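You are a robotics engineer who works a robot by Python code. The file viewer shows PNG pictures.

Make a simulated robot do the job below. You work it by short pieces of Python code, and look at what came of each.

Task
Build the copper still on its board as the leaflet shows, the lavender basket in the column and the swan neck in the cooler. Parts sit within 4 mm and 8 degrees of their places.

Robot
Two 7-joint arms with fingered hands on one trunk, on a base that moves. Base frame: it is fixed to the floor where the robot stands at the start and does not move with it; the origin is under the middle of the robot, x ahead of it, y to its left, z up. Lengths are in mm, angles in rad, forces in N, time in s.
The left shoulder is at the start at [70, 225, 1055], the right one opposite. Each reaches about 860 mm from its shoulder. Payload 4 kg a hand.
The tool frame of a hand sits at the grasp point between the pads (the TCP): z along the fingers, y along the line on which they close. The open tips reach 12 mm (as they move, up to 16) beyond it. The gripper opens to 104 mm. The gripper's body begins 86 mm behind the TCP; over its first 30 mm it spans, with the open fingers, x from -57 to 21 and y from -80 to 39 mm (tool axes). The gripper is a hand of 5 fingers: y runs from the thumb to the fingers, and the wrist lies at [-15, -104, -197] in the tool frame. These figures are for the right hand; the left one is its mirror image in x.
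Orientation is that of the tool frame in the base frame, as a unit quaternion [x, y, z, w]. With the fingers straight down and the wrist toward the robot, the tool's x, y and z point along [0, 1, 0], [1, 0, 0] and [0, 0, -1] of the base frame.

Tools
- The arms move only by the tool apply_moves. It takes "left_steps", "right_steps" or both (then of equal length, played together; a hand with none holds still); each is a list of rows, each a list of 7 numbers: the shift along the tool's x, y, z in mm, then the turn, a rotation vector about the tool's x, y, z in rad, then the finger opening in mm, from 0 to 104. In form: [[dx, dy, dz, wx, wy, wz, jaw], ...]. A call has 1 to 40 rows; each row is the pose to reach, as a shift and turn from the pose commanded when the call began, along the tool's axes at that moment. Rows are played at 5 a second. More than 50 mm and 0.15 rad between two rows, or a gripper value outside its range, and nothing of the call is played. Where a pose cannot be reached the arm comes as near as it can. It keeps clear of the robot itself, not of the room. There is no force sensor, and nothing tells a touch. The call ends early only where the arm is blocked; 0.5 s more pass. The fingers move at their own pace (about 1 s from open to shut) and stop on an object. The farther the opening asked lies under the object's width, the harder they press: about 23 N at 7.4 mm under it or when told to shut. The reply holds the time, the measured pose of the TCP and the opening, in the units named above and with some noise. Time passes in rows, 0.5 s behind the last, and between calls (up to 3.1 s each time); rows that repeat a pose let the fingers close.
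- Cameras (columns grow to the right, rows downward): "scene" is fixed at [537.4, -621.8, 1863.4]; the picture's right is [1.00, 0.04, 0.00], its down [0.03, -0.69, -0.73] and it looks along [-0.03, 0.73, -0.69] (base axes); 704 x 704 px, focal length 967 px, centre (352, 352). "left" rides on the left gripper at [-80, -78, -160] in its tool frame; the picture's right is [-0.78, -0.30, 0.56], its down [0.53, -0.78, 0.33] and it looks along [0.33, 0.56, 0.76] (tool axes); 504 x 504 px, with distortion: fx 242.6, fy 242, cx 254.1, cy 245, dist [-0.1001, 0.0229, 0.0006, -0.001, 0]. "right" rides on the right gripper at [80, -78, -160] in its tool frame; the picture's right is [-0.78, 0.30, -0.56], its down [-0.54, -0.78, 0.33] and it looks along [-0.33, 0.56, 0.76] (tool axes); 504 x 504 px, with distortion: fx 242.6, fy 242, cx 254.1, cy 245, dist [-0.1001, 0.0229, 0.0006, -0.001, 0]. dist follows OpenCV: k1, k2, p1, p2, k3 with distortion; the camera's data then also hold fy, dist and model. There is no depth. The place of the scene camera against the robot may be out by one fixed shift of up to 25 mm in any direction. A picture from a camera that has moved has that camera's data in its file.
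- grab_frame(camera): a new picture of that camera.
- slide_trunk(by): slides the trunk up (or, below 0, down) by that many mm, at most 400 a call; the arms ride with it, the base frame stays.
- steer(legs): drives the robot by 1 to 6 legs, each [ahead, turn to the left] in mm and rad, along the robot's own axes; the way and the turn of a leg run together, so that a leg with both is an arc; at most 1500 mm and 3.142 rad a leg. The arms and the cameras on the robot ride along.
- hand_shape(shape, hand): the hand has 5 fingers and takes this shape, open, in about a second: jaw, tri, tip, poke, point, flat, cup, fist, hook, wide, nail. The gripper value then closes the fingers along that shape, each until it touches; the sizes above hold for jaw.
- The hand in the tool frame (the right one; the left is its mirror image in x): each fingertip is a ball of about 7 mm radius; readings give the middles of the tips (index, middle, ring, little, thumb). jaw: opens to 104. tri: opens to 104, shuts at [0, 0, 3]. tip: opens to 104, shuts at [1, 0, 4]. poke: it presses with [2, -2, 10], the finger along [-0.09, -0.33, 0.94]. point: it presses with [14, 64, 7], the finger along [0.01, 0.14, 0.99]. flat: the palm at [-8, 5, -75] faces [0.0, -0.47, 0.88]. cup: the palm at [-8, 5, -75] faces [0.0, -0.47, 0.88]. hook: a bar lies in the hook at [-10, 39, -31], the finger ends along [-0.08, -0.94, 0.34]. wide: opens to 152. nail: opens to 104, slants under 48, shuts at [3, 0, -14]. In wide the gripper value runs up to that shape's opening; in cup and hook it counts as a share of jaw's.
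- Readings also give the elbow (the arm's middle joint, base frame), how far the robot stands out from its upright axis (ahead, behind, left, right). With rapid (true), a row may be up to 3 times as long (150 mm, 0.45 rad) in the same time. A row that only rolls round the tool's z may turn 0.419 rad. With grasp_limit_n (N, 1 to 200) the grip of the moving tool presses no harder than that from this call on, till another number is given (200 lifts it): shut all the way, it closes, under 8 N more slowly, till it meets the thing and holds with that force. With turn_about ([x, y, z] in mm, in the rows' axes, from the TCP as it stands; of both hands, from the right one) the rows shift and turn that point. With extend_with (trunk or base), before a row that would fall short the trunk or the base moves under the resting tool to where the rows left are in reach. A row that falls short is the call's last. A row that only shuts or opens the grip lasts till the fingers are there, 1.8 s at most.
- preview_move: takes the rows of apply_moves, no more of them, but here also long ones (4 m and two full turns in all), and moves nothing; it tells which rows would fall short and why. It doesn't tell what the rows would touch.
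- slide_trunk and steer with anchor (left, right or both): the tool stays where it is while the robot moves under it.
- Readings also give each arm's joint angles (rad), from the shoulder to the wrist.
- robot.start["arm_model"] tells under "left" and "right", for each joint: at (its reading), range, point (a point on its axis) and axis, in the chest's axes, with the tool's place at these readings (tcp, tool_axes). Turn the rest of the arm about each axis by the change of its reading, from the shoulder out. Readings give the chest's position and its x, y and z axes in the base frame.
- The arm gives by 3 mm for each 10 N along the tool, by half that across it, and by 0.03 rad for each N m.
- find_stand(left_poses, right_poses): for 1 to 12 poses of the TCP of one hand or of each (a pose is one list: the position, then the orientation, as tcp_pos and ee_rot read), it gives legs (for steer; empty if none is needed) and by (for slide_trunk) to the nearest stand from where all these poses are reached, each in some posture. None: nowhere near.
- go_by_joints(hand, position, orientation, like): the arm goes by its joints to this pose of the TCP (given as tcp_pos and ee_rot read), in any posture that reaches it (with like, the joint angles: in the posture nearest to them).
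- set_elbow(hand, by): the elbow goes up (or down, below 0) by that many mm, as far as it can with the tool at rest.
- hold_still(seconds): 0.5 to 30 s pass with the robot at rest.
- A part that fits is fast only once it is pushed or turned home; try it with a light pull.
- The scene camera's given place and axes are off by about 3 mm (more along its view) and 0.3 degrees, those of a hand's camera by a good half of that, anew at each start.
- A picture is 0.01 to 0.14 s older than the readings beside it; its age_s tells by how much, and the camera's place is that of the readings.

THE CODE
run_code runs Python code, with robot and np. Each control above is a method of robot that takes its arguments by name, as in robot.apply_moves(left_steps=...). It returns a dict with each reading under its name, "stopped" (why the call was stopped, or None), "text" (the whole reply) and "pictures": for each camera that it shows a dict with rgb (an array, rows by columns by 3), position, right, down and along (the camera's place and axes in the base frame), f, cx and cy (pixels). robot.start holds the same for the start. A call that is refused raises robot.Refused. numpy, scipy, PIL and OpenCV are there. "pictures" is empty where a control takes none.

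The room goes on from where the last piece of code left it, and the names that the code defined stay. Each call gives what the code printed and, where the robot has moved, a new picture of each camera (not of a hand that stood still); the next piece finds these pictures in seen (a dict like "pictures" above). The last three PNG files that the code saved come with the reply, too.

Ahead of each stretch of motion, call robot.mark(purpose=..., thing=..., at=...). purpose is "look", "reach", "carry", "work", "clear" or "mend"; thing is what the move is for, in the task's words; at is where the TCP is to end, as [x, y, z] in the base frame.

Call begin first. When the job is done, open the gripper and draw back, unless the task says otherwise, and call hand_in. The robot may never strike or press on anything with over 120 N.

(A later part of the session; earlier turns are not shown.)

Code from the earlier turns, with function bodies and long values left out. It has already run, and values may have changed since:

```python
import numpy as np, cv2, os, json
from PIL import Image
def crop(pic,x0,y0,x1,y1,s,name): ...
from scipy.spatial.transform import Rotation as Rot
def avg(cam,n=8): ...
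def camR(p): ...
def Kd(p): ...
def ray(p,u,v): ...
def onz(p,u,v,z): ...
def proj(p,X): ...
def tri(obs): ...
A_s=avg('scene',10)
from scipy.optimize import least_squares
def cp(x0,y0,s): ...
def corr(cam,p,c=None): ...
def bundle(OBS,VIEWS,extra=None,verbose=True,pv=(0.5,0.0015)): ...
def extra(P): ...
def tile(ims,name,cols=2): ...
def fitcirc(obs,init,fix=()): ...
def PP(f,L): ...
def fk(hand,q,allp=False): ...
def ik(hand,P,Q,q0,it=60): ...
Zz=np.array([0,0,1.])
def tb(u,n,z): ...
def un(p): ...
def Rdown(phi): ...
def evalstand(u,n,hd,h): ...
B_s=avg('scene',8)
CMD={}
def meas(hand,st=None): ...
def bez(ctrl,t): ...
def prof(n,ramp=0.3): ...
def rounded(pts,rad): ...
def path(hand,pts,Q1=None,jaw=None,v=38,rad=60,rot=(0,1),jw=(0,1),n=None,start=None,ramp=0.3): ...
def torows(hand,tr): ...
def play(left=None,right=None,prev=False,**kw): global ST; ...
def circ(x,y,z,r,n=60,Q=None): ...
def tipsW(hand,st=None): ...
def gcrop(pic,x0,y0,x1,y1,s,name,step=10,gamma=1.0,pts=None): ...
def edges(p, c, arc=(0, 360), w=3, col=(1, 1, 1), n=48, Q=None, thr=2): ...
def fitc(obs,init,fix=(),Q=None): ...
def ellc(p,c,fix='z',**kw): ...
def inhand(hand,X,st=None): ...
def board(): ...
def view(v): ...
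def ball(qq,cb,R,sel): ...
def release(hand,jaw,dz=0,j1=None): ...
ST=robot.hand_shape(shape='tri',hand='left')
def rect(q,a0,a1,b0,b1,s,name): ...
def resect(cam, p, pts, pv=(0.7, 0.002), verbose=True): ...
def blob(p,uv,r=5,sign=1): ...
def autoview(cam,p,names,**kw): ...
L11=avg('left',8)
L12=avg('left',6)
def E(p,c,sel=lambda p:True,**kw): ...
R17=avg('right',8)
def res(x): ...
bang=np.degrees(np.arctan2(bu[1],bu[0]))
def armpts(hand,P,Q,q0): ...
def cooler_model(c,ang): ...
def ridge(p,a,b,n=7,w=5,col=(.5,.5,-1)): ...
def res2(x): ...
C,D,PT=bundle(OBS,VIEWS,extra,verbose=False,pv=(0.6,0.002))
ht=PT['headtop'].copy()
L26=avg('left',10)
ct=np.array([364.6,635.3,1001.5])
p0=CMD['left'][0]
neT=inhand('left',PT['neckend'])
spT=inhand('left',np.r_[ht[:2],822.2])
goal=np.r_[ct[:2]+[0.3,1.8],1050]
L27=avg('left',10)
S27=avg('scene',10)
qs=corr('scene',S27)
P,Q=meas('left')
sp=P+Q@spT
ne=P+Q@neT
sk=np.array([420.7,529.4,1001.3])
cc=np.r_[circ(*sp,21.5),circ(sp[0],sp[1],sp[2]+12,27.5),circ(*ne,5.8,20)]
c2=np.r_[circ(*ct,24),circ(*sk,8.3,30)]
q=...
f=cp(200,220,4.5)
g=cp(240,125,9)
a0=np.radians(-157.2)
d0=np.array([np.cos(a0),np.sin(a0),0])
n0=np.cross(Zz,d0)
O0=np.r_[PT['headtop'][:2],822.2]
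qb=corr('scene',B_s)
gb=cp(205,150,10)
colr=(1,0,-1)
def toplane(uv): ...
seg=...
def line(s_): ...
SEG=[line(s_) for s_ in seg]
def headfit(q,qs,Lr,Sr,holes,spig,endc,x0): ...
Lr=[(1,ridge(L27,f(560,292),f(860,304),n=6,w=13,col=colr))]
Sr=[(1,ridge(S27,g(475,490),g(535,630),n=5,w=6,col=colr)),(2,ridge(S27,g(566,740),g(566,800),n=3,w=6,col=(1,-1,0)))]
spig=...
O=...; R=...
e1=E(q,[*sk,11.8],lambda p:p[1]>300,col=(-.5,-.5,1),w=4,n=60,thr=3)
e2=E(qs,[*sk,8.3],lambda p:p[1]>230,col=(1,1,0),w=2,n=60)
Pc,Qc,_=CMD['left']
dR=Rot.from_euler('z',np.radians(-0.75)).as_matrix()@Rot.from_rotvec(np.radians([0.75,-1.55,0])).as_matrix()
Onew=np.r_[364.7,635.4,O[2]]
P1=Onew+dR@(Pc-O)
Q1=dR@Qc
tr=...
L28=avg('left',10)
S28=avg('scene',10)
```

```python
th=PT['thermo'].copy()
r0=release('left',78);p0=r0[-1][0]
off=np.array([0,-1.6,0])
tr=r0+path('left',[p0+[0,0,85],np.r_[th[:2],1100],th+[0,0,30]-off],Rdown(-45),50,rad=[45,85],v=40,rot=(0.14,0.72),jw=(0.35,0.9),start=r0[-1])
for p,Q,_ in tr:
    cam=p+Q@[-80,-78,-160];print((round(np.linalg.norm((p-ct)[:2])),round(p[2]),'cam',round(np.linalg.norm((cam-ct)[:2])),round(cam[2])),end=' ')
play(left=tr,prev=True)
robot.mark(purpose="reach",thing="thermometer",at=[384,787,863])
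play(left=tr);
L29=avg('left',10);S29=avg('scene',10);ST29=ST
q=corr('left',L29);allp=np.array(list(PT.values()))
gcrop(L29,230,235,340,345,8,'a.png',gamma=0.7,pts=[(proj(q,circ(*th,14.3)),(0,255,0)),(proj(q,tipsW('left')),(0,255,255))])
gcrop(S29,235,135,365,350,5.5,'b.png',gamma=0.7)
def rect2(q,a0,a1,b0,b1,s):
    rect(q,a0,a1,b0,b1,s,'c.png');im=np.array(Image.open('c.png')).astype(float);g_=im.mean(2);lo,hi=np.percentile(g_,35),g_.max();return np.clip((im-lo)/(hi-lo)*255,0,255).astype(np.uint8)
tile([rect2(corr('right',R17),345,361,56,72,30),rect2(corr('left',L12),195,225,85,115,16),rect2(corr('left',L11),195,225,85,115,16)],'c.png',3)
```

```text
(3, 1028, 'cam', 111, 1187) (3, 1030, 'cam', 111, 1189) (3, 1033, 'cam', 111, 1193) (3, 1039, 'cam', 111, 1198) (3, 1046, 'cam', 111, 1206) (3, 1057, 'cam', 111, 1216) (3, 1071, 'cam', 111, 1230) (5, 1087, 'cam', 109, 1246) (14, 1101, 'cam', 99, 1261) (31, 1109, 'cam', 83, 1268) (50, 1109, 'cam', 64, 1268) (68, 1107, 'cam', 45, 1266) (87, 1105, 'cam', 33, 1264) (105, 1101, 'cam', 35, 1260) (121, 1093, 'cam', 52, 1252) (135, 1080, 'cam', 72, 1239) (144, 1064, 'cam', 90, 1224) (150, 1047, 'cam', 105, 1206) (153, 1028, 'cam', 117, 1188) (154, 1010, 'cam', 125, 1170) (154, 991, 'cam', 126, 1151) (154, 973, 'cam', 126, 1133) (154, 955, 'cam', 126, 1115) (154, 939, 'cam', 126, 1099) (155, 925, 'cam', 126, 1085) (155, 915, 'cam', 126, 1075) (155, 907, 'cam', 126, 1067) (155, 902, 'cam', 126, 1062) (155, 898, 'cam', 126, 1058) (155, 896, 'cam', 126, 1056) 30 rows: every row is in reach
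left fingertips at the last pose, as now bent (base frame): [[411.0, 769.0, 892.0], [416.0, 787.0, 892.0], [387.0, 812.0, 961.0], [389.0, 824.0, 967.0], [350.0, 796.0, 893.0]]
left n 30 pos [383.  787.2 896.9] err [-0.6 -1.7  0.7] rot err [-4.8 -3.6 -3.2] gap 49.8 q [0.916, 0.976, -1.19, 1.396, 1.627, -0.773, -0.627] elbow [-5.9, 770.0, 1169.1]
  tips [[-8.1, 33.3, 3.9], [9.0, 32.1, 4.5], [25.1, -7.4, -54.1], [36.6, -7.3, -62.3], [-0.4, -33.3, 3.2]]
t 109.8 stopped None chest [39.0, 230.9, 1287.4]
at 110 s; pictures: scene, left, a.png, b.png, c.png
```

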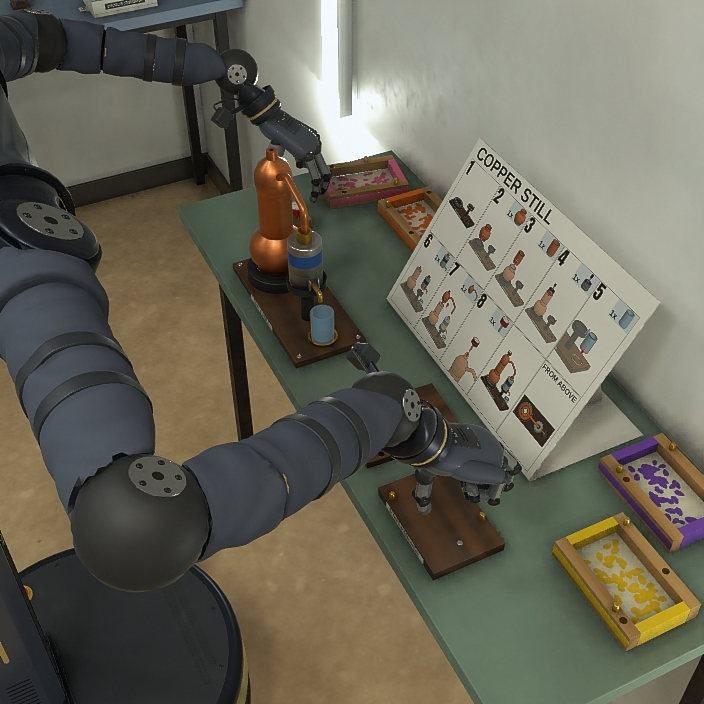

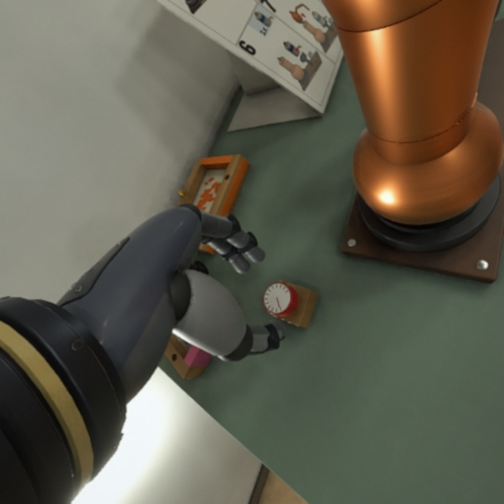

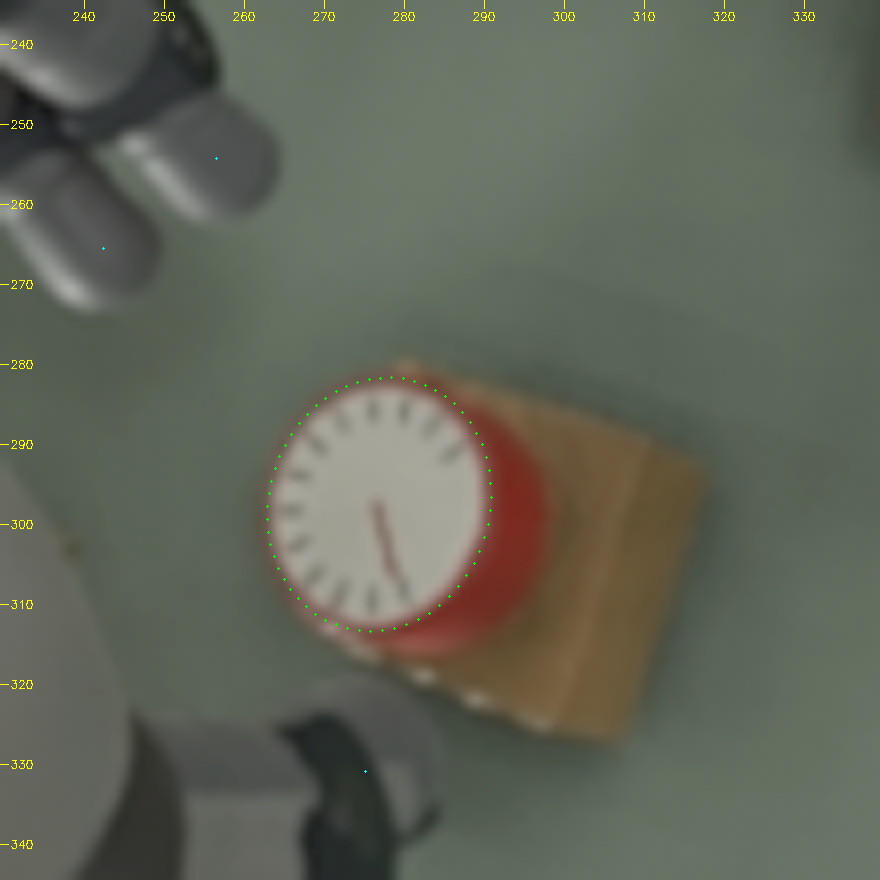

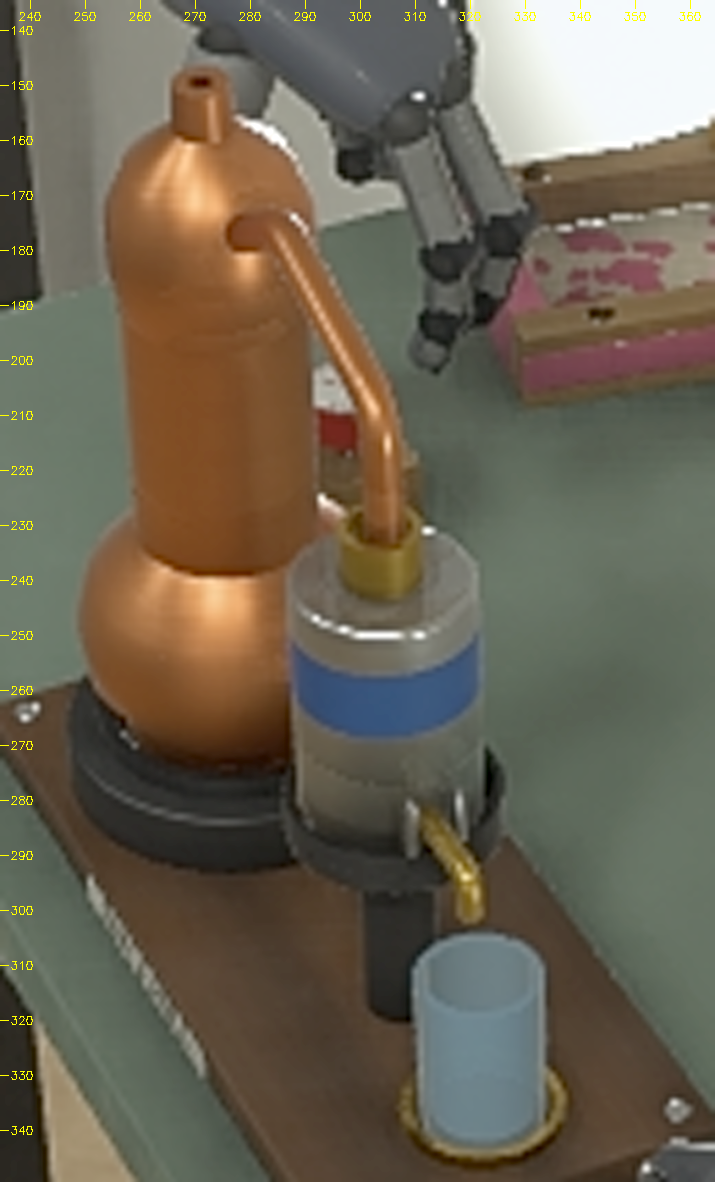

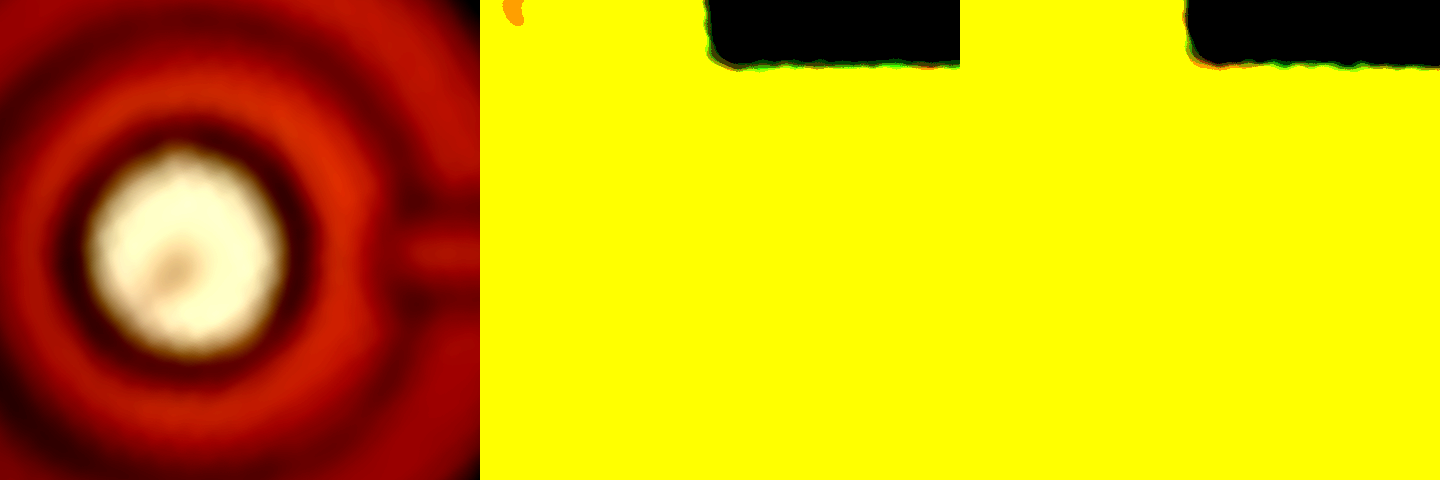

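```python
q=resect('left',L29,autoview('left',L29,['scC','scD']))
print(ellc(q,[*th,13.5],col=(0,-1,-1),w=3)[1]);nd=onz(q,*cp(230,235,8)(398,585),th[2])-onz(q,*cp(230,235,8)(377,503),th[2]);print('needle',np.degrees(np.arctan2(nd[1],nd[0]))-bang)
p0=CMD['left'][0]
tr=path('left',[np.r_[p0[:2]+[0.3,0.3],862.3]],None,44,v=14)
tr.append([tr[-1][0],tr[-1][1],0])
play(left=tr,grasp_limit_n=12);
L30=avg('left',10);S30=avg('scene',8);ST30=ST
q=corr('left',L30);qs=corr('scene',S30)
tile([gcrop(L30,215,245,315,335,7,None,gamma=0.7,pts=[(proj(q,circ(*th,14.3)),(0,255,0))]),gcrop(S30,275,180,335,240,10,None,gamma=0.7)],'a.png')
```

```text
resect [ 0.149 -0.303  1.473  0.399 -0.38  -0.386] [-0.2 -0.1  0.3  0. ]
(array([384.11, 787.1 , 866.25,  13.28]), 0.07, 48)
needle 217.74816166382377
left n 5 pos [385.1 787.7 862.8] err [ 1.2 -1.5  0.5] rot err [-4.8 -3.6 -4.8] gap 18.5 q [0.878, 0.93, -1.215, 1.316, 1.656, -0.714, -0.702] elbow [-0.8, 763.1, 1160.5]
  tips [[-8.8, 16.0, 4.5], [8.0, 17.2, 4.3], [25.1, -7.2, -60.5], [36.0, -7.8, -67.4], [-0.2, -20.7, 3.7]]
t 112.6 stopped None chest [38.4, 231.9, 1290.2]
at 113 s; pictures: scene, left, a.png
```

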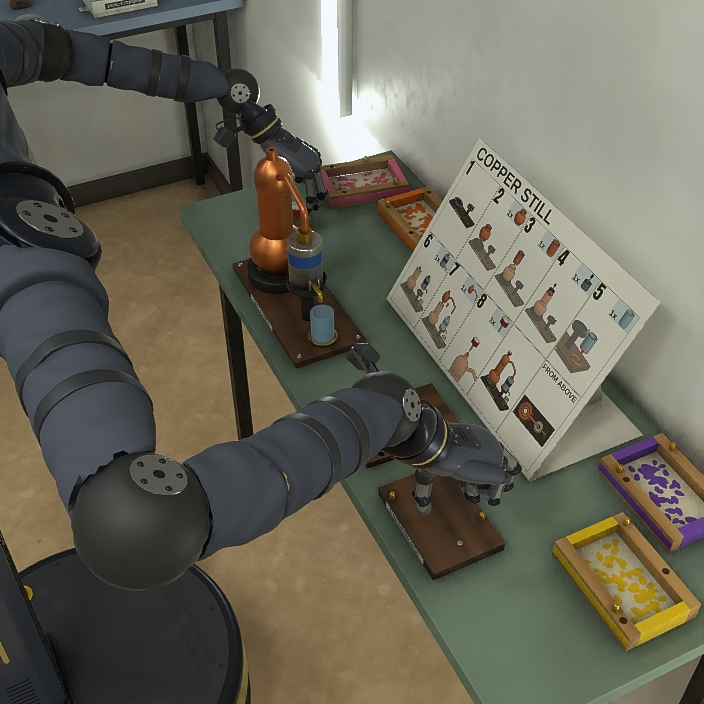

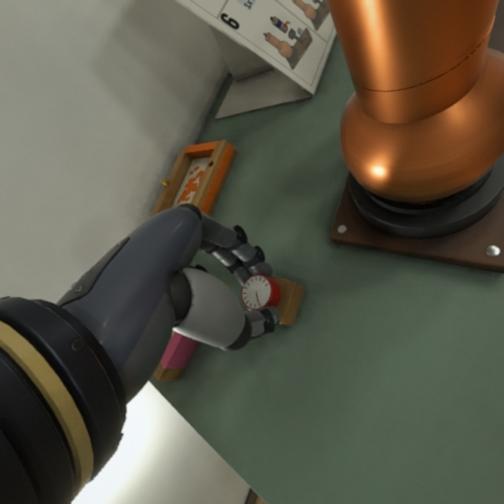

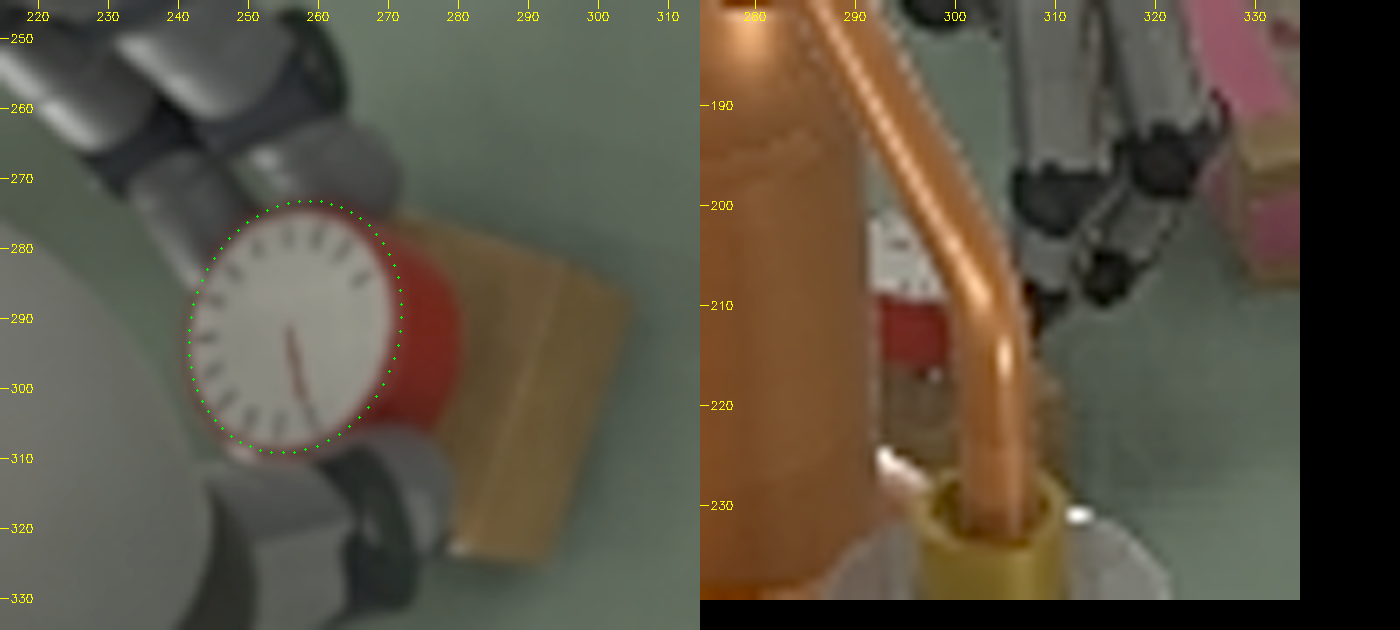

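```python
p0=CMD['left'][0]
robot.mark(purpose="carry",thing="thermometer",at=[365,636,1085])
tr=path('left',[p0+[0,0,45]],None,0,v=14)
play(left=tr);
L31=avg('left',10);S31=avg('scene',10);ST31=ST
q=corr('left',L31);qs=corr('scene',S31)
tile([gcrop(L31,225,255,325,345,7,None,gamma=0.7),gcrop(S31,275,165,335,235,10,None,gamma=0.7)],'a.png')
qs=corr('scene',S29);uv=cp(235,135,5.5)(201,82)
for z in(1070,1071.5,1073):print(onz(qs,*uv,z))
```

```text
left n 5 pos [384.1 785.5 908.2] err [ 0.2 -3.7  0.9] rot err [-4.8 -3.6 -4.8] gap 18.7 q [0.934, 0.986, -1.197, 1.417, 1.621, -0.782, -0.606] elbow [-10.7, 774.8, 1177.2]
  tips [[-8.8, 16.0, 4.5], [8.1, 17.1, 4.0], [24.3, -4.2, -66.0], [37.3, -5.7, -69.9], [-0.9, -21.5, 3.0]]
t 114.0 stopped None chest [38.5, 232.0, 1290.2]
[ 364.872  636.506 1070.   ]
[ 365.214  634.082 1071.5  ]
[ 365.556  631.659 1073.   ]
at 114 s; pictures: scene, left, a.png
```

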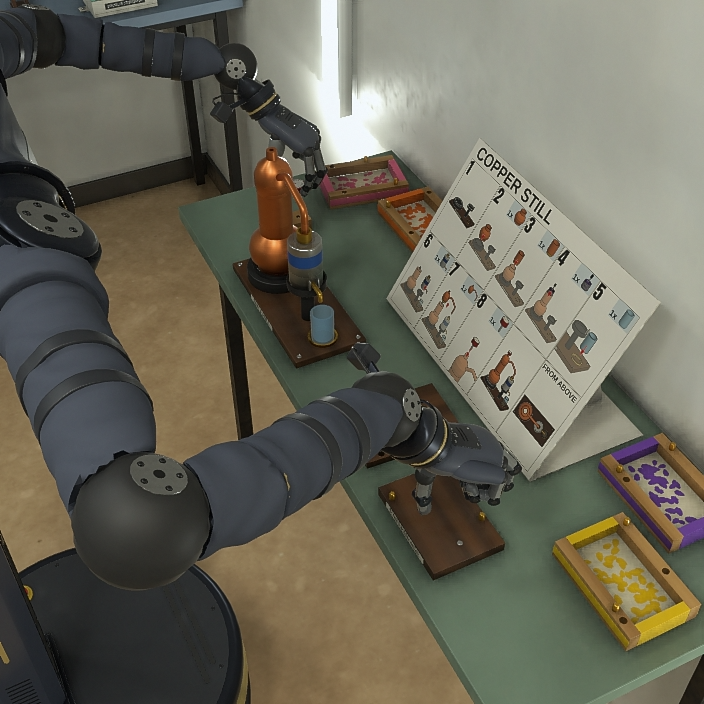

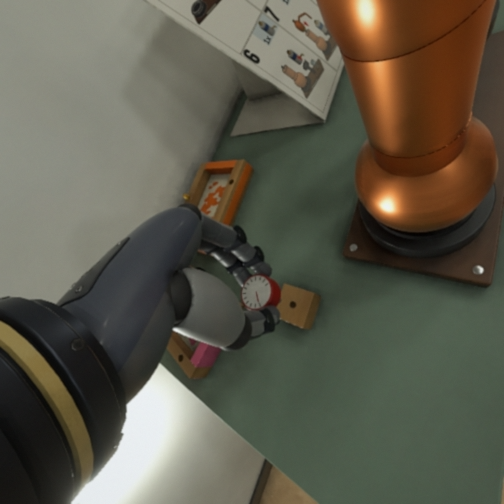

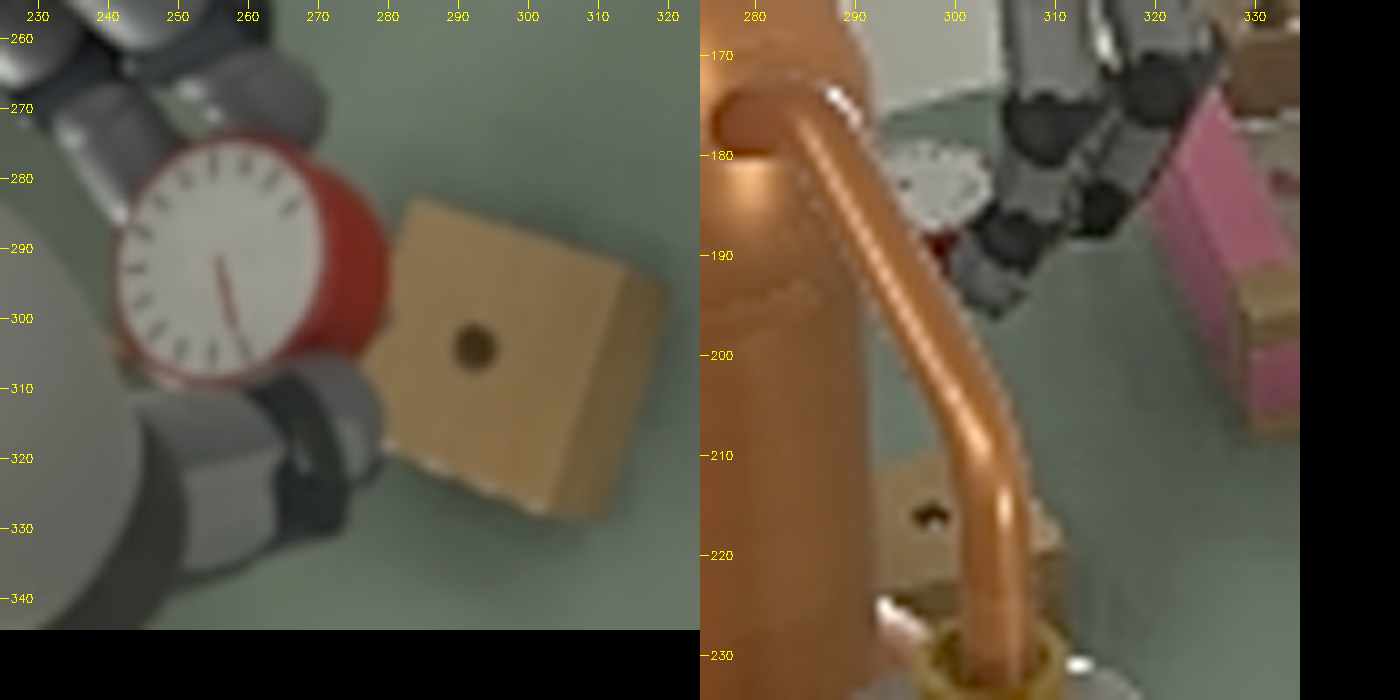

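```python
hole=np.array([365.0,635.3,1070.8]);p0=CMD['left'][0]
goal=np.r_[hole[:2]+[1.2,1.6],1118.5]
tr=path('left',[np.r_[p0[:2],1158],np.r_[goal[:2],1158],goal],Rdown(-37),0,rad=[100,38],v=38,rot=(0.35,0.9))
print([(round(np.linalg.norm((p-ct)[:2])),round(p[2]-41)) for p,_,_ in tr])
play(left=tr,prev=True)
play(left=tr);
L32=avg('left',14);S32=avg('scene',14);ST32=ST
q=corr('left',L32);qs=corr('scene',S32)
gcrop(L32,230,260,310,335,12,'a.png',gamma=0.7,step=5,pts=[(proj(q,circ(*hole,8,30)),(0,255,255))])
gcrop(S32,248,105,295,165,17,'b.png',gamma=0.7,step=5);
```

```text
[(155, 871), (155, 884), (155, 906), (155, 938), (155, 974), (155, 1010), (153, 1046), (143, 1081), (119, 1107), (85, 1117), (49, 1117), (17, 1112), (4, 1095), (2, 1083), (2, 1078)]
15 rows: every row is in reach
left fingertips at the last pose, as now bent (base frame): [[381.0, 624.0, 1114.0], [384.0, 641.0, 1115.0], [366.0, 660.0, 1185.0], [366.0, 672.0, 1189.0], [345.0, 637.0, 1116.0]]
left n 15 pos [ 365.9  635.3 1117.7] err [-0.3 -1.6 -0.8] rot err [-4.3 -1.1 -6.3] gap 20.3 q [1.311, 1.075, -1.161, 2.119, 1.346, -1.176, 0.354] elbow [-13.1, 788.8, 1250.4]
  tips [[-8.8, 16.2, 3.9], [8.1, 17.1, 4.0], [24.3, -4.2, -66.0], [37.3, -5.7, -69.9], [0.1, -19.6, 2.9]]
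t 117.4 stopped None chest [39.9, 231.3, 1286.5]
at 117 s; pictures: scene, left, a.png, b.png
```

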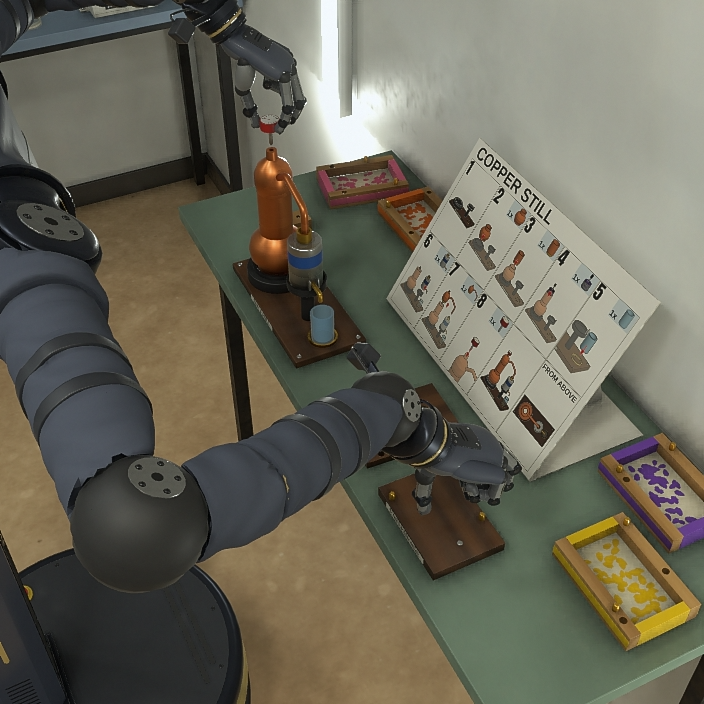

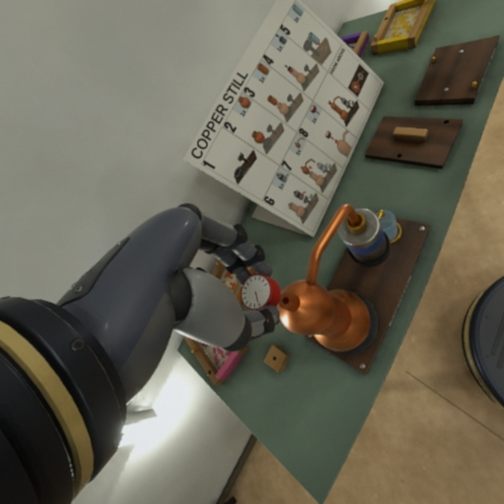

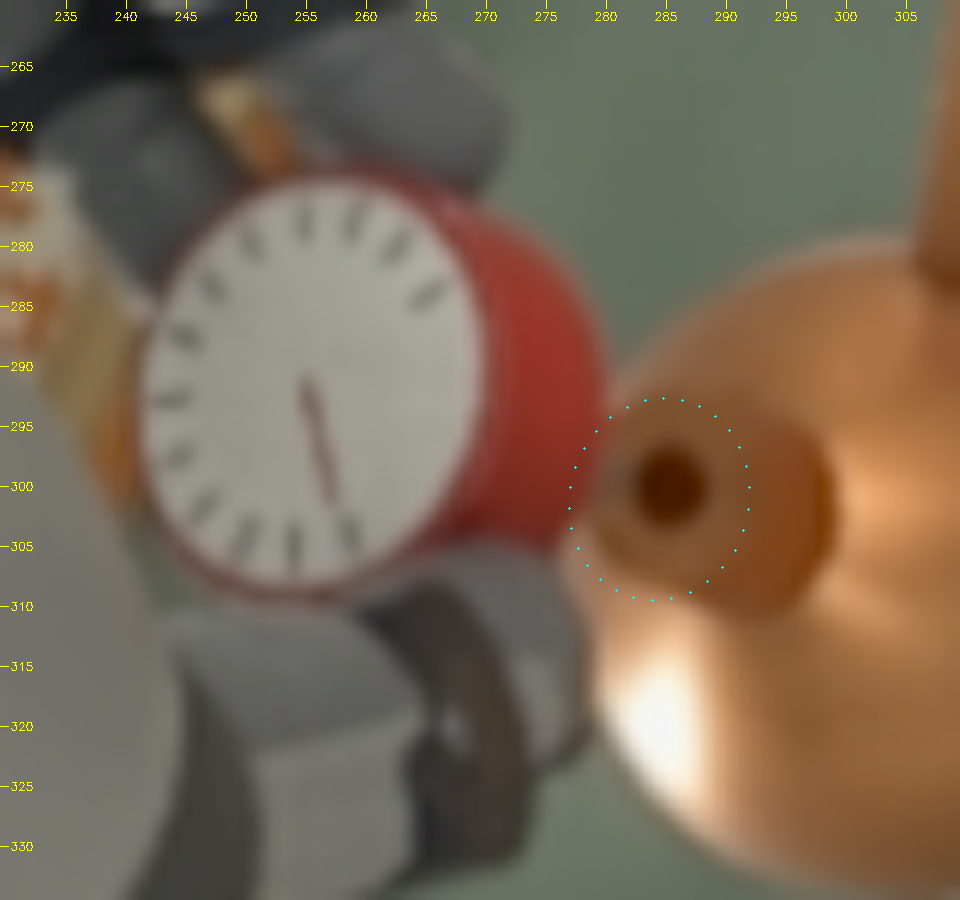

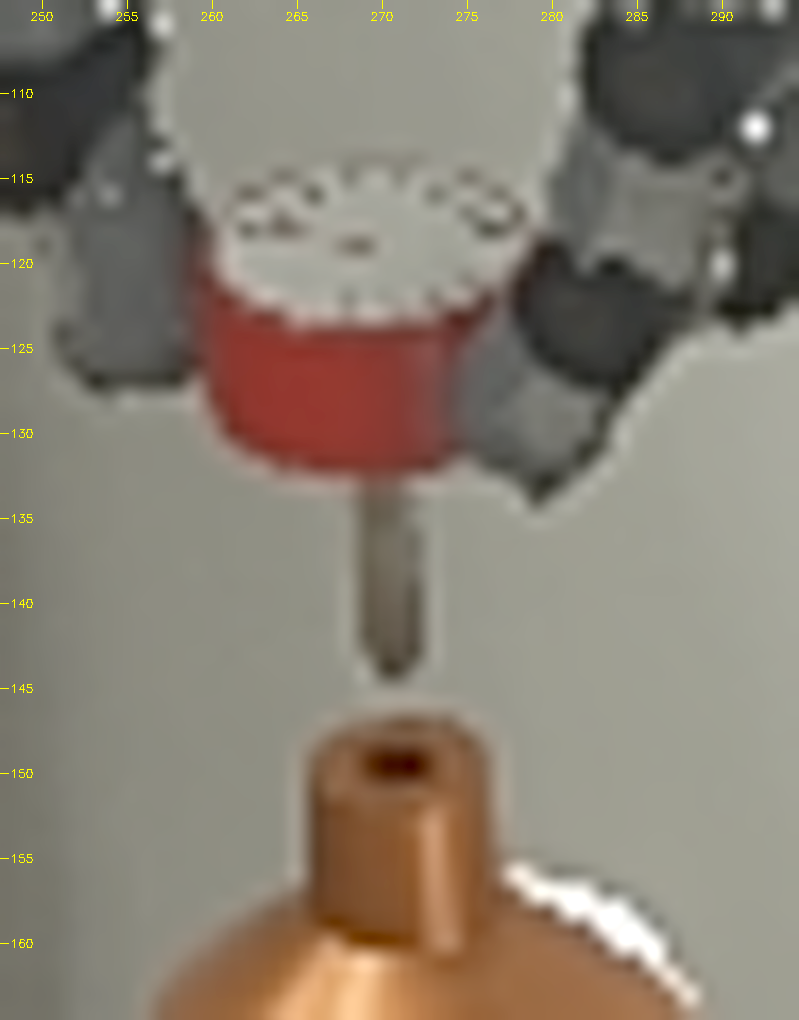

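```python
f=cp(230,260,12);g=cp(248,105,17)
q=resect('left',L32,autoview('left',L32,['scA','scC'])+[(PT[n],blob(L32,proj(corr('left',L32),PT[n])[0],2,-1)) for n in('h1','h2')])
def measure_th(q,qs,L,S_,top,stem_ab):
    uvL,cL=ellc(q,[*top,13.3],col=(0,-1,-1),w=3);top2=tri([(q,*uvL),(qs,*stem_ab[2])]);print('dial top',top2,cL);T=top2[0]
    eL=E(q,[T[0],T[1],T[2]-15,14.2],lambda p:p[0]>271 and 279<p[1]<302,col=(-1,1,0),w=2.5,n=90,thr=2)
    eS=E(qs,[T[0],T[1],T[2]-15,14.2],lambda p:p[1]>stem_ab[2][1]+10 and p[0]<274,col=(-1,1,0),w=2,n=60,thr=2)
    print('dial bottom L',fitc([(q,eL)],[T[0],T[1],T[2]-15,14.2],'zr'),'both',fitc([(q,eL),(qs,eS)],[T[0],T[1],T[2]-15,14.2],'r'))
    rd=ridge(S_,stem_ab[0],stem_ab[1],n=6,w=4,col=(-1,-1,-1));print('stem px',np.round(rd,2).tolist())
    return T,rd
T,rd=measure_th(q,qs,L32,S32,np.array([365,635.5,1121.]),(g(386,510),g(391,620),g(369,243)))
hL=ellc(q,[365.8,635.3,1070.8,3.2],col=(1,1,1),w=2)[0];hS=blob(S32,g(398,764),2,-1);print(hL,f(670,487),hS,g(398,764))
H=tri([(q,*hL),(qs,*g(398,764))]);print('hole',H);H=H[0]
print('plumb line under dial, scene px',proj(qs,[T+[0,0,-d] for d in(25,35,42)]))
print('plumb line over hole, scene px',proj(qs,[np.r_[H[:2],T[2]-d] for d in(0,25,35,42)]))
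# same dial edge while it still stood in its block
q29=resect('left',L29,autoview('left',L29,['scC','scD']));c29=ellc(q29,[*th,13.3],col=(0,-1,-1),w=3)[1][0]
eL=E(q29,[c29[0],c29[1],c29[2]-15,14.2],lambda p:p[0]>290 and 287<p[1]<310,col=(-1,1,0),w=2.5,n=90,thr=2);print('ref',c29,fitc([(q29,eL)],[c29[0],c29[1],c29[2]-15,14.2],'zr'))
```

```text
resect [-0.246 -0.037  0.298  0.463 -0.948  1.219] [-0.6 -0.2 -0.  -0.  -0.   0.2  0.4  0. ]
dial top (array([ 365.166,  635.583, 1122.134]), [0.0, 0.0]) (array([ 365.78,  636.06, 1121.  ,   13.35]), 0.1, 48)
dial bottom L (array([ 365.52,  635.27, 1107.13,   14.2 ]), 0.06, 22) both (array([ 365.09,  634.98, 1108.06,   14.2 ]), 0.05, 40)
stem px [[270.09, 134.54], [270.44, 135.82], [270.45, 137.11], [270.46, 138.41], [270.52, 139.7], [270.53, 141.0]]
[285.338 300.127] (285.375, 300.125) [270.493 149.521] (270.94117647058823, 149.47058823529412)
hole (array([ 365.079,  634.01 , 1071.711]), [0.2, 0.2])
plumb line under dial, scene px [[270.216 133.895]
 [270.606 139.817]
 [270.878 143.929]]
plumb line over hole, scene px [[269.048 119.387]
 [270.044 134.45 ]
 [270.436 140.375]
 [270.708 144.488]]
resect [ 0.149 -0.303  1.473  0.399 -0.38  -0.386] [-0.2 -0.1  0.3  0. ]
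ref [384.11 787.11 866.25  13.28] (array([384.25, 787.  , 851.25,  14.2 ]), 0.06, 25)
at 117 s; pictures: none, as the robot has not moved
```

```python
p0=CMD['left'][0]
tr=[[p0+d,CMD['left'][1],0] for d in([-0.15,-0.7,-2],[-0.2,-0.9,-6],[-0.2,-0.9,-11],[-0.2,-0.9,-15])]
play(left=tr);
L33=avg('left',8);S33=avg('scene',8)
tile([gcrop(L33,230,260,310,335,8,None,gamma=0.7,step=5),gcrop(S33,248,110,295,165,11,None,gamma=0.7,step=5)],'a.png')
```

```text
left n 4 pos [ 367.7  634.4 1103.2] err [ 1.7 -1.6 -0.3] rot err [-2.8  0.2 -9.1] gap 20.3 q [1.278, 1.079, -1.176, 2.126, 1.311, -1.147, 0.358] elbow [-13.2, 789.8, 1246.9]
  tips [[-8.8, 16.2, 3.9], [8.1, 17.1, 4.0], [24.3, -4.2, -66.0], [37.3, -5.7, -69.9], [0.1, -19.6, 2.9]]
t 118.5 stopped None chest [40.0, 231.4, 1286.5]
at 119 s; pictures: scene, left, a.png
```

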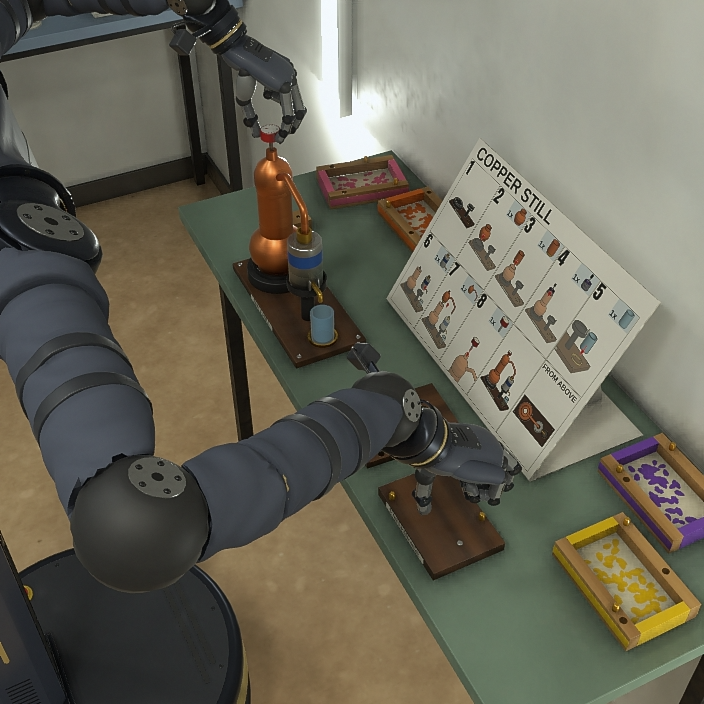

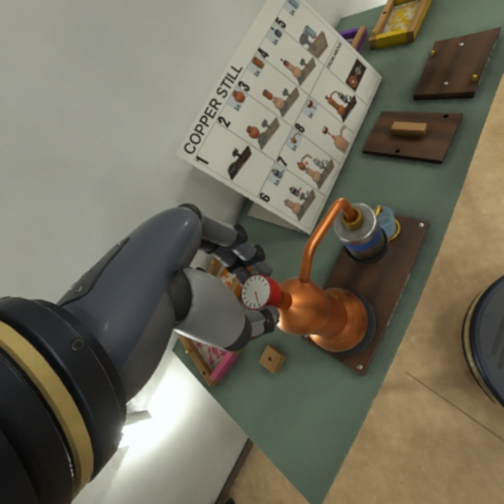

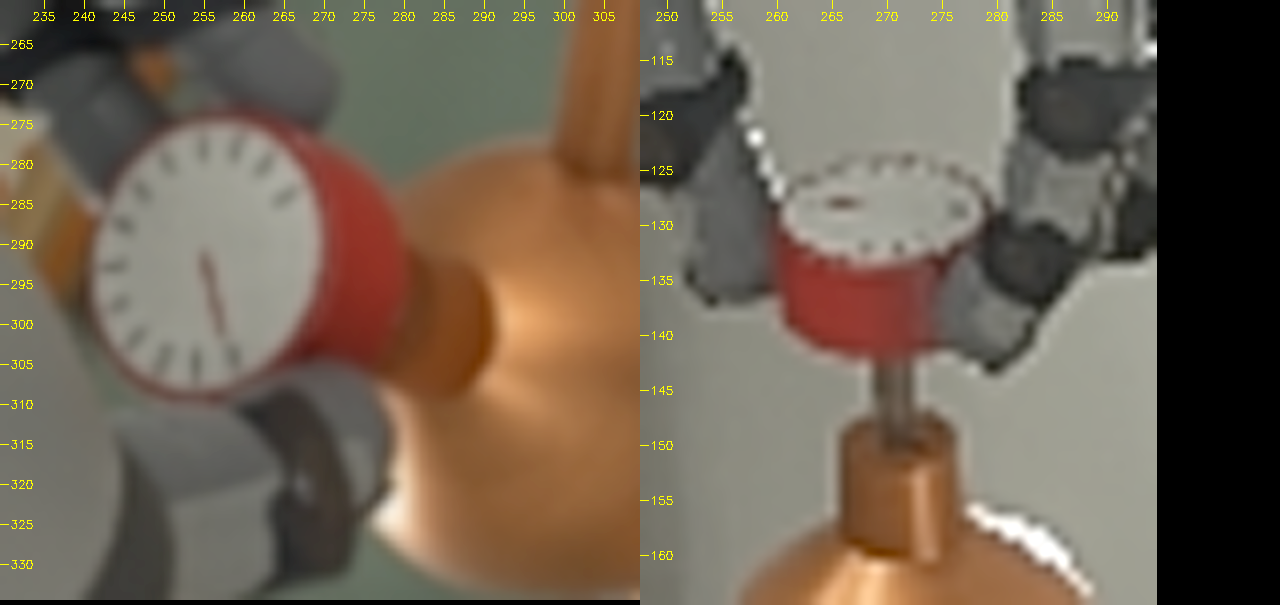

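```python
p0=CMD['left'][0]
tr=path('left',[p0+[0,-0.1,-22]],None,0,v=7)
play(left=tr);
L34=avg('left',8);S34=avg('scene',8)
tile([gcrop(L34,230,260,310,335,8,None,gamma=0.7,step=5),gcrop(S34,248,120,295,175,11,None,gamma=0.7,step=5)],'a.png')
```

```text
left n 5 pos [ 365.3  633.7 1083.2] err [-0.7 -2.2  1.7] rot err [-2.8  0.2 -9.1] gap 19.8 q [1.248, 1.086, -1.218, 2.126, 1.262, -1.091, 0.361] elbow [-15.1, 788.3, 1239.3]
  tips [[-8.8, 16.2, 3.9], [8.1, 17.1, 4.0], [24.3, -4.2, -66.0], [37.3, -5.7, -69.9], [-1.1, -20.2, 3.1]]
t 119.7 stopped None chest [38.4, 232.1, 1287.6]
at 120 s; pictures: scene, left, a.png
```

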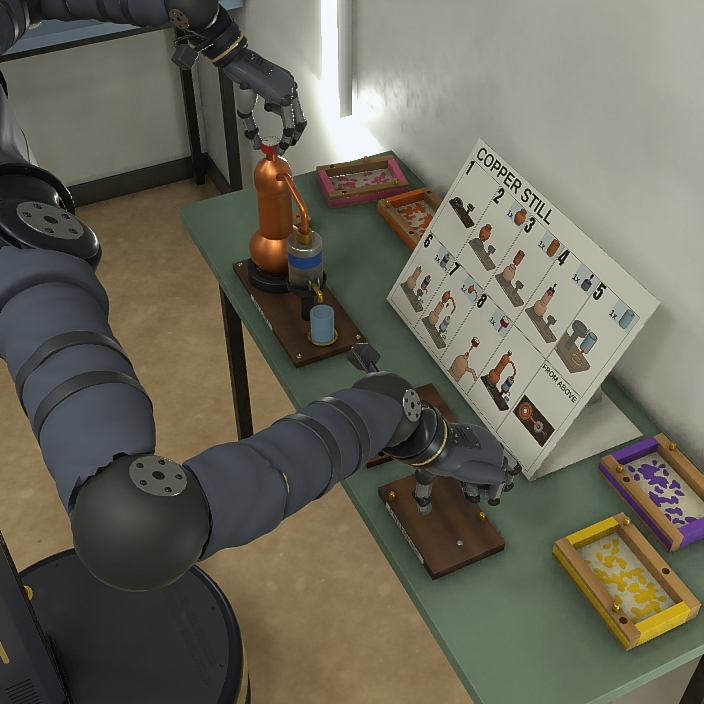

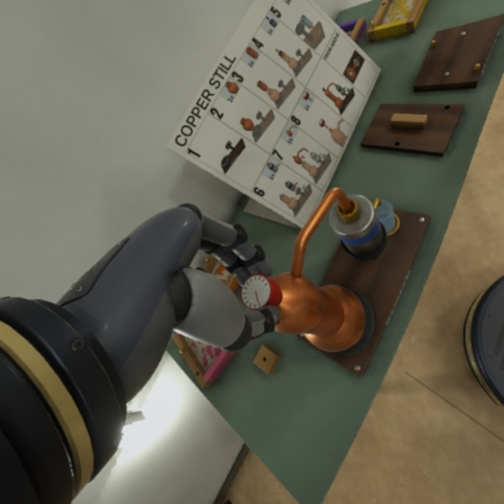

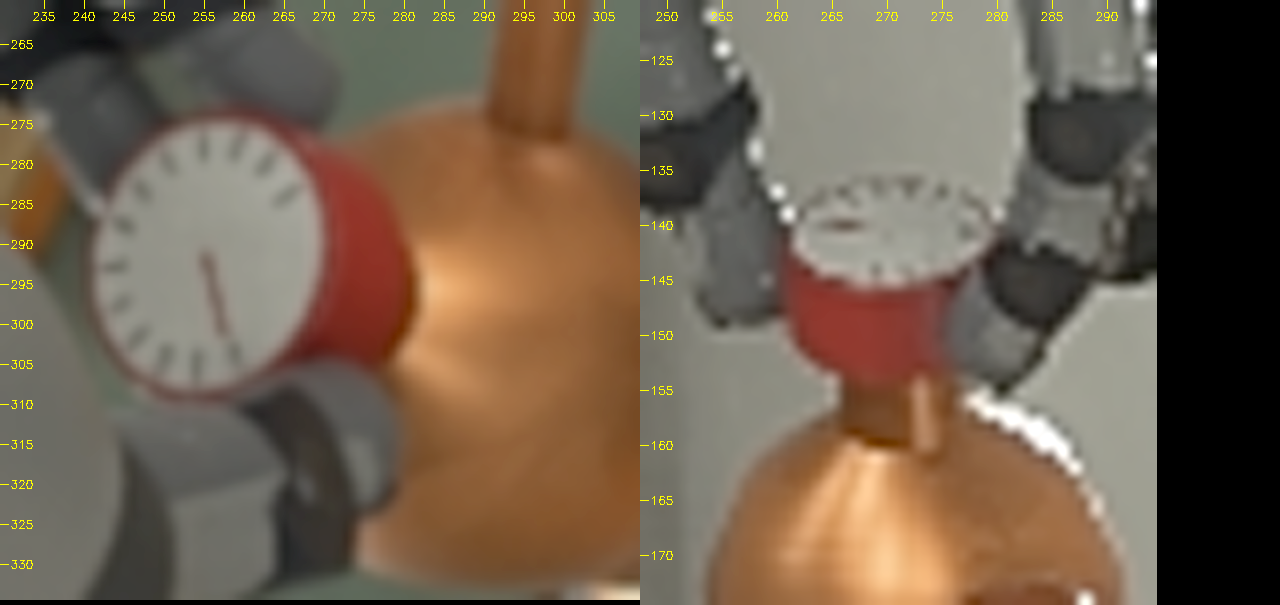

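```python
print(onz(corr('scene',S34),*cp(248,120,11)(888-640,231),1086.7))
r0=release('left',50,2,22);p0=r0[-1][0]
end=tb(-520,560,1180)
tr=r0+path('left',[p0+[0,0,75],end],Rdown(-40),90,rad=50,v=40,rot=(0.3,1),jw=(0.25,1),start=r0[-1])
play(left=tr,prev=True)
robot.mark(purpose="clear",thing="thermometer",at=[float(x) for x in end.round()])
play(left=tr,grasp_limit_n=200);
L35=avg('left',10);S35=avg('scene',12)
qs=corr('scene',S35);q=corr('left',L35)
bc,bu=board();B=bc-72.8*bu;Cc=bc+47.2*bu;G=bc+102.2*bu;print(B,Cc,G)
cc=np.concatenate([circ(B[0],B[1],z,r,40) for z,r in((922,27.3),(1001.5,27.5),(1086.5,14.2))]+[circ(Cc[0],Cc[1],z,r,40) for z,r in((985,26),(1001.3,11.6))]+[circ(G[0],G[1],885.2,18,40)])
gcrop(S35,225,125,375,370,5,'a.png',gamma=0.7,pts=[(proj(qs,cc),(0,255,0))])
gcrop(L35,250,90,480,340,4.5,'b.png',gamma=0.7,pts=[(proj(q,cc),(0,255,0))])
d=np.abs(S35['rgb'].astype(int)-A_s['rgb'].astype(int)).max(2);Image.fromarray(np.clip(d*4,0,255).astype(np.uint8)).save('c.png')
```

```text
[ 364.516  634.223 1086.7  ]
10 rows: every row is in reach
left fingertips at the last pose, as now bent (base frame): [[257.0, 711.0, 1176.0], [261.0, 728.0, 1176.0], [244.0, 748.0, 1246.0], [245.0, 760.0, 1250.0], [223.0, 726.0, 1177.0]]
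left n 10 pos [ 242.6  724.3 1181.1] err [-0.2 -0.3  1.1] rot err [ 1.3 -1.5  2. ] gap 88.8 q [1.318, 1.534, -1.002, 2.117, 1.812, -1.203, -0.131] elbow [-153.5, 761.4, 1287.3]
  tips [[-8.5, 52.0, 3.8], [9.4, 51.4, 4.0], [25.1, -7.2, -55.3], [36.6, -7.8, -62.1], [-0.1, -53.7, 2.5]]
t 122.9 stopped None chest [38.6, 232.2, 1287.6]
[364.151 634.267 835.05 ] [421.348 528.775 835.05 ] [447.563 480.425 835.05 ]
at 123 s; pictures: scene, left, a.png, b.png, c.png
```

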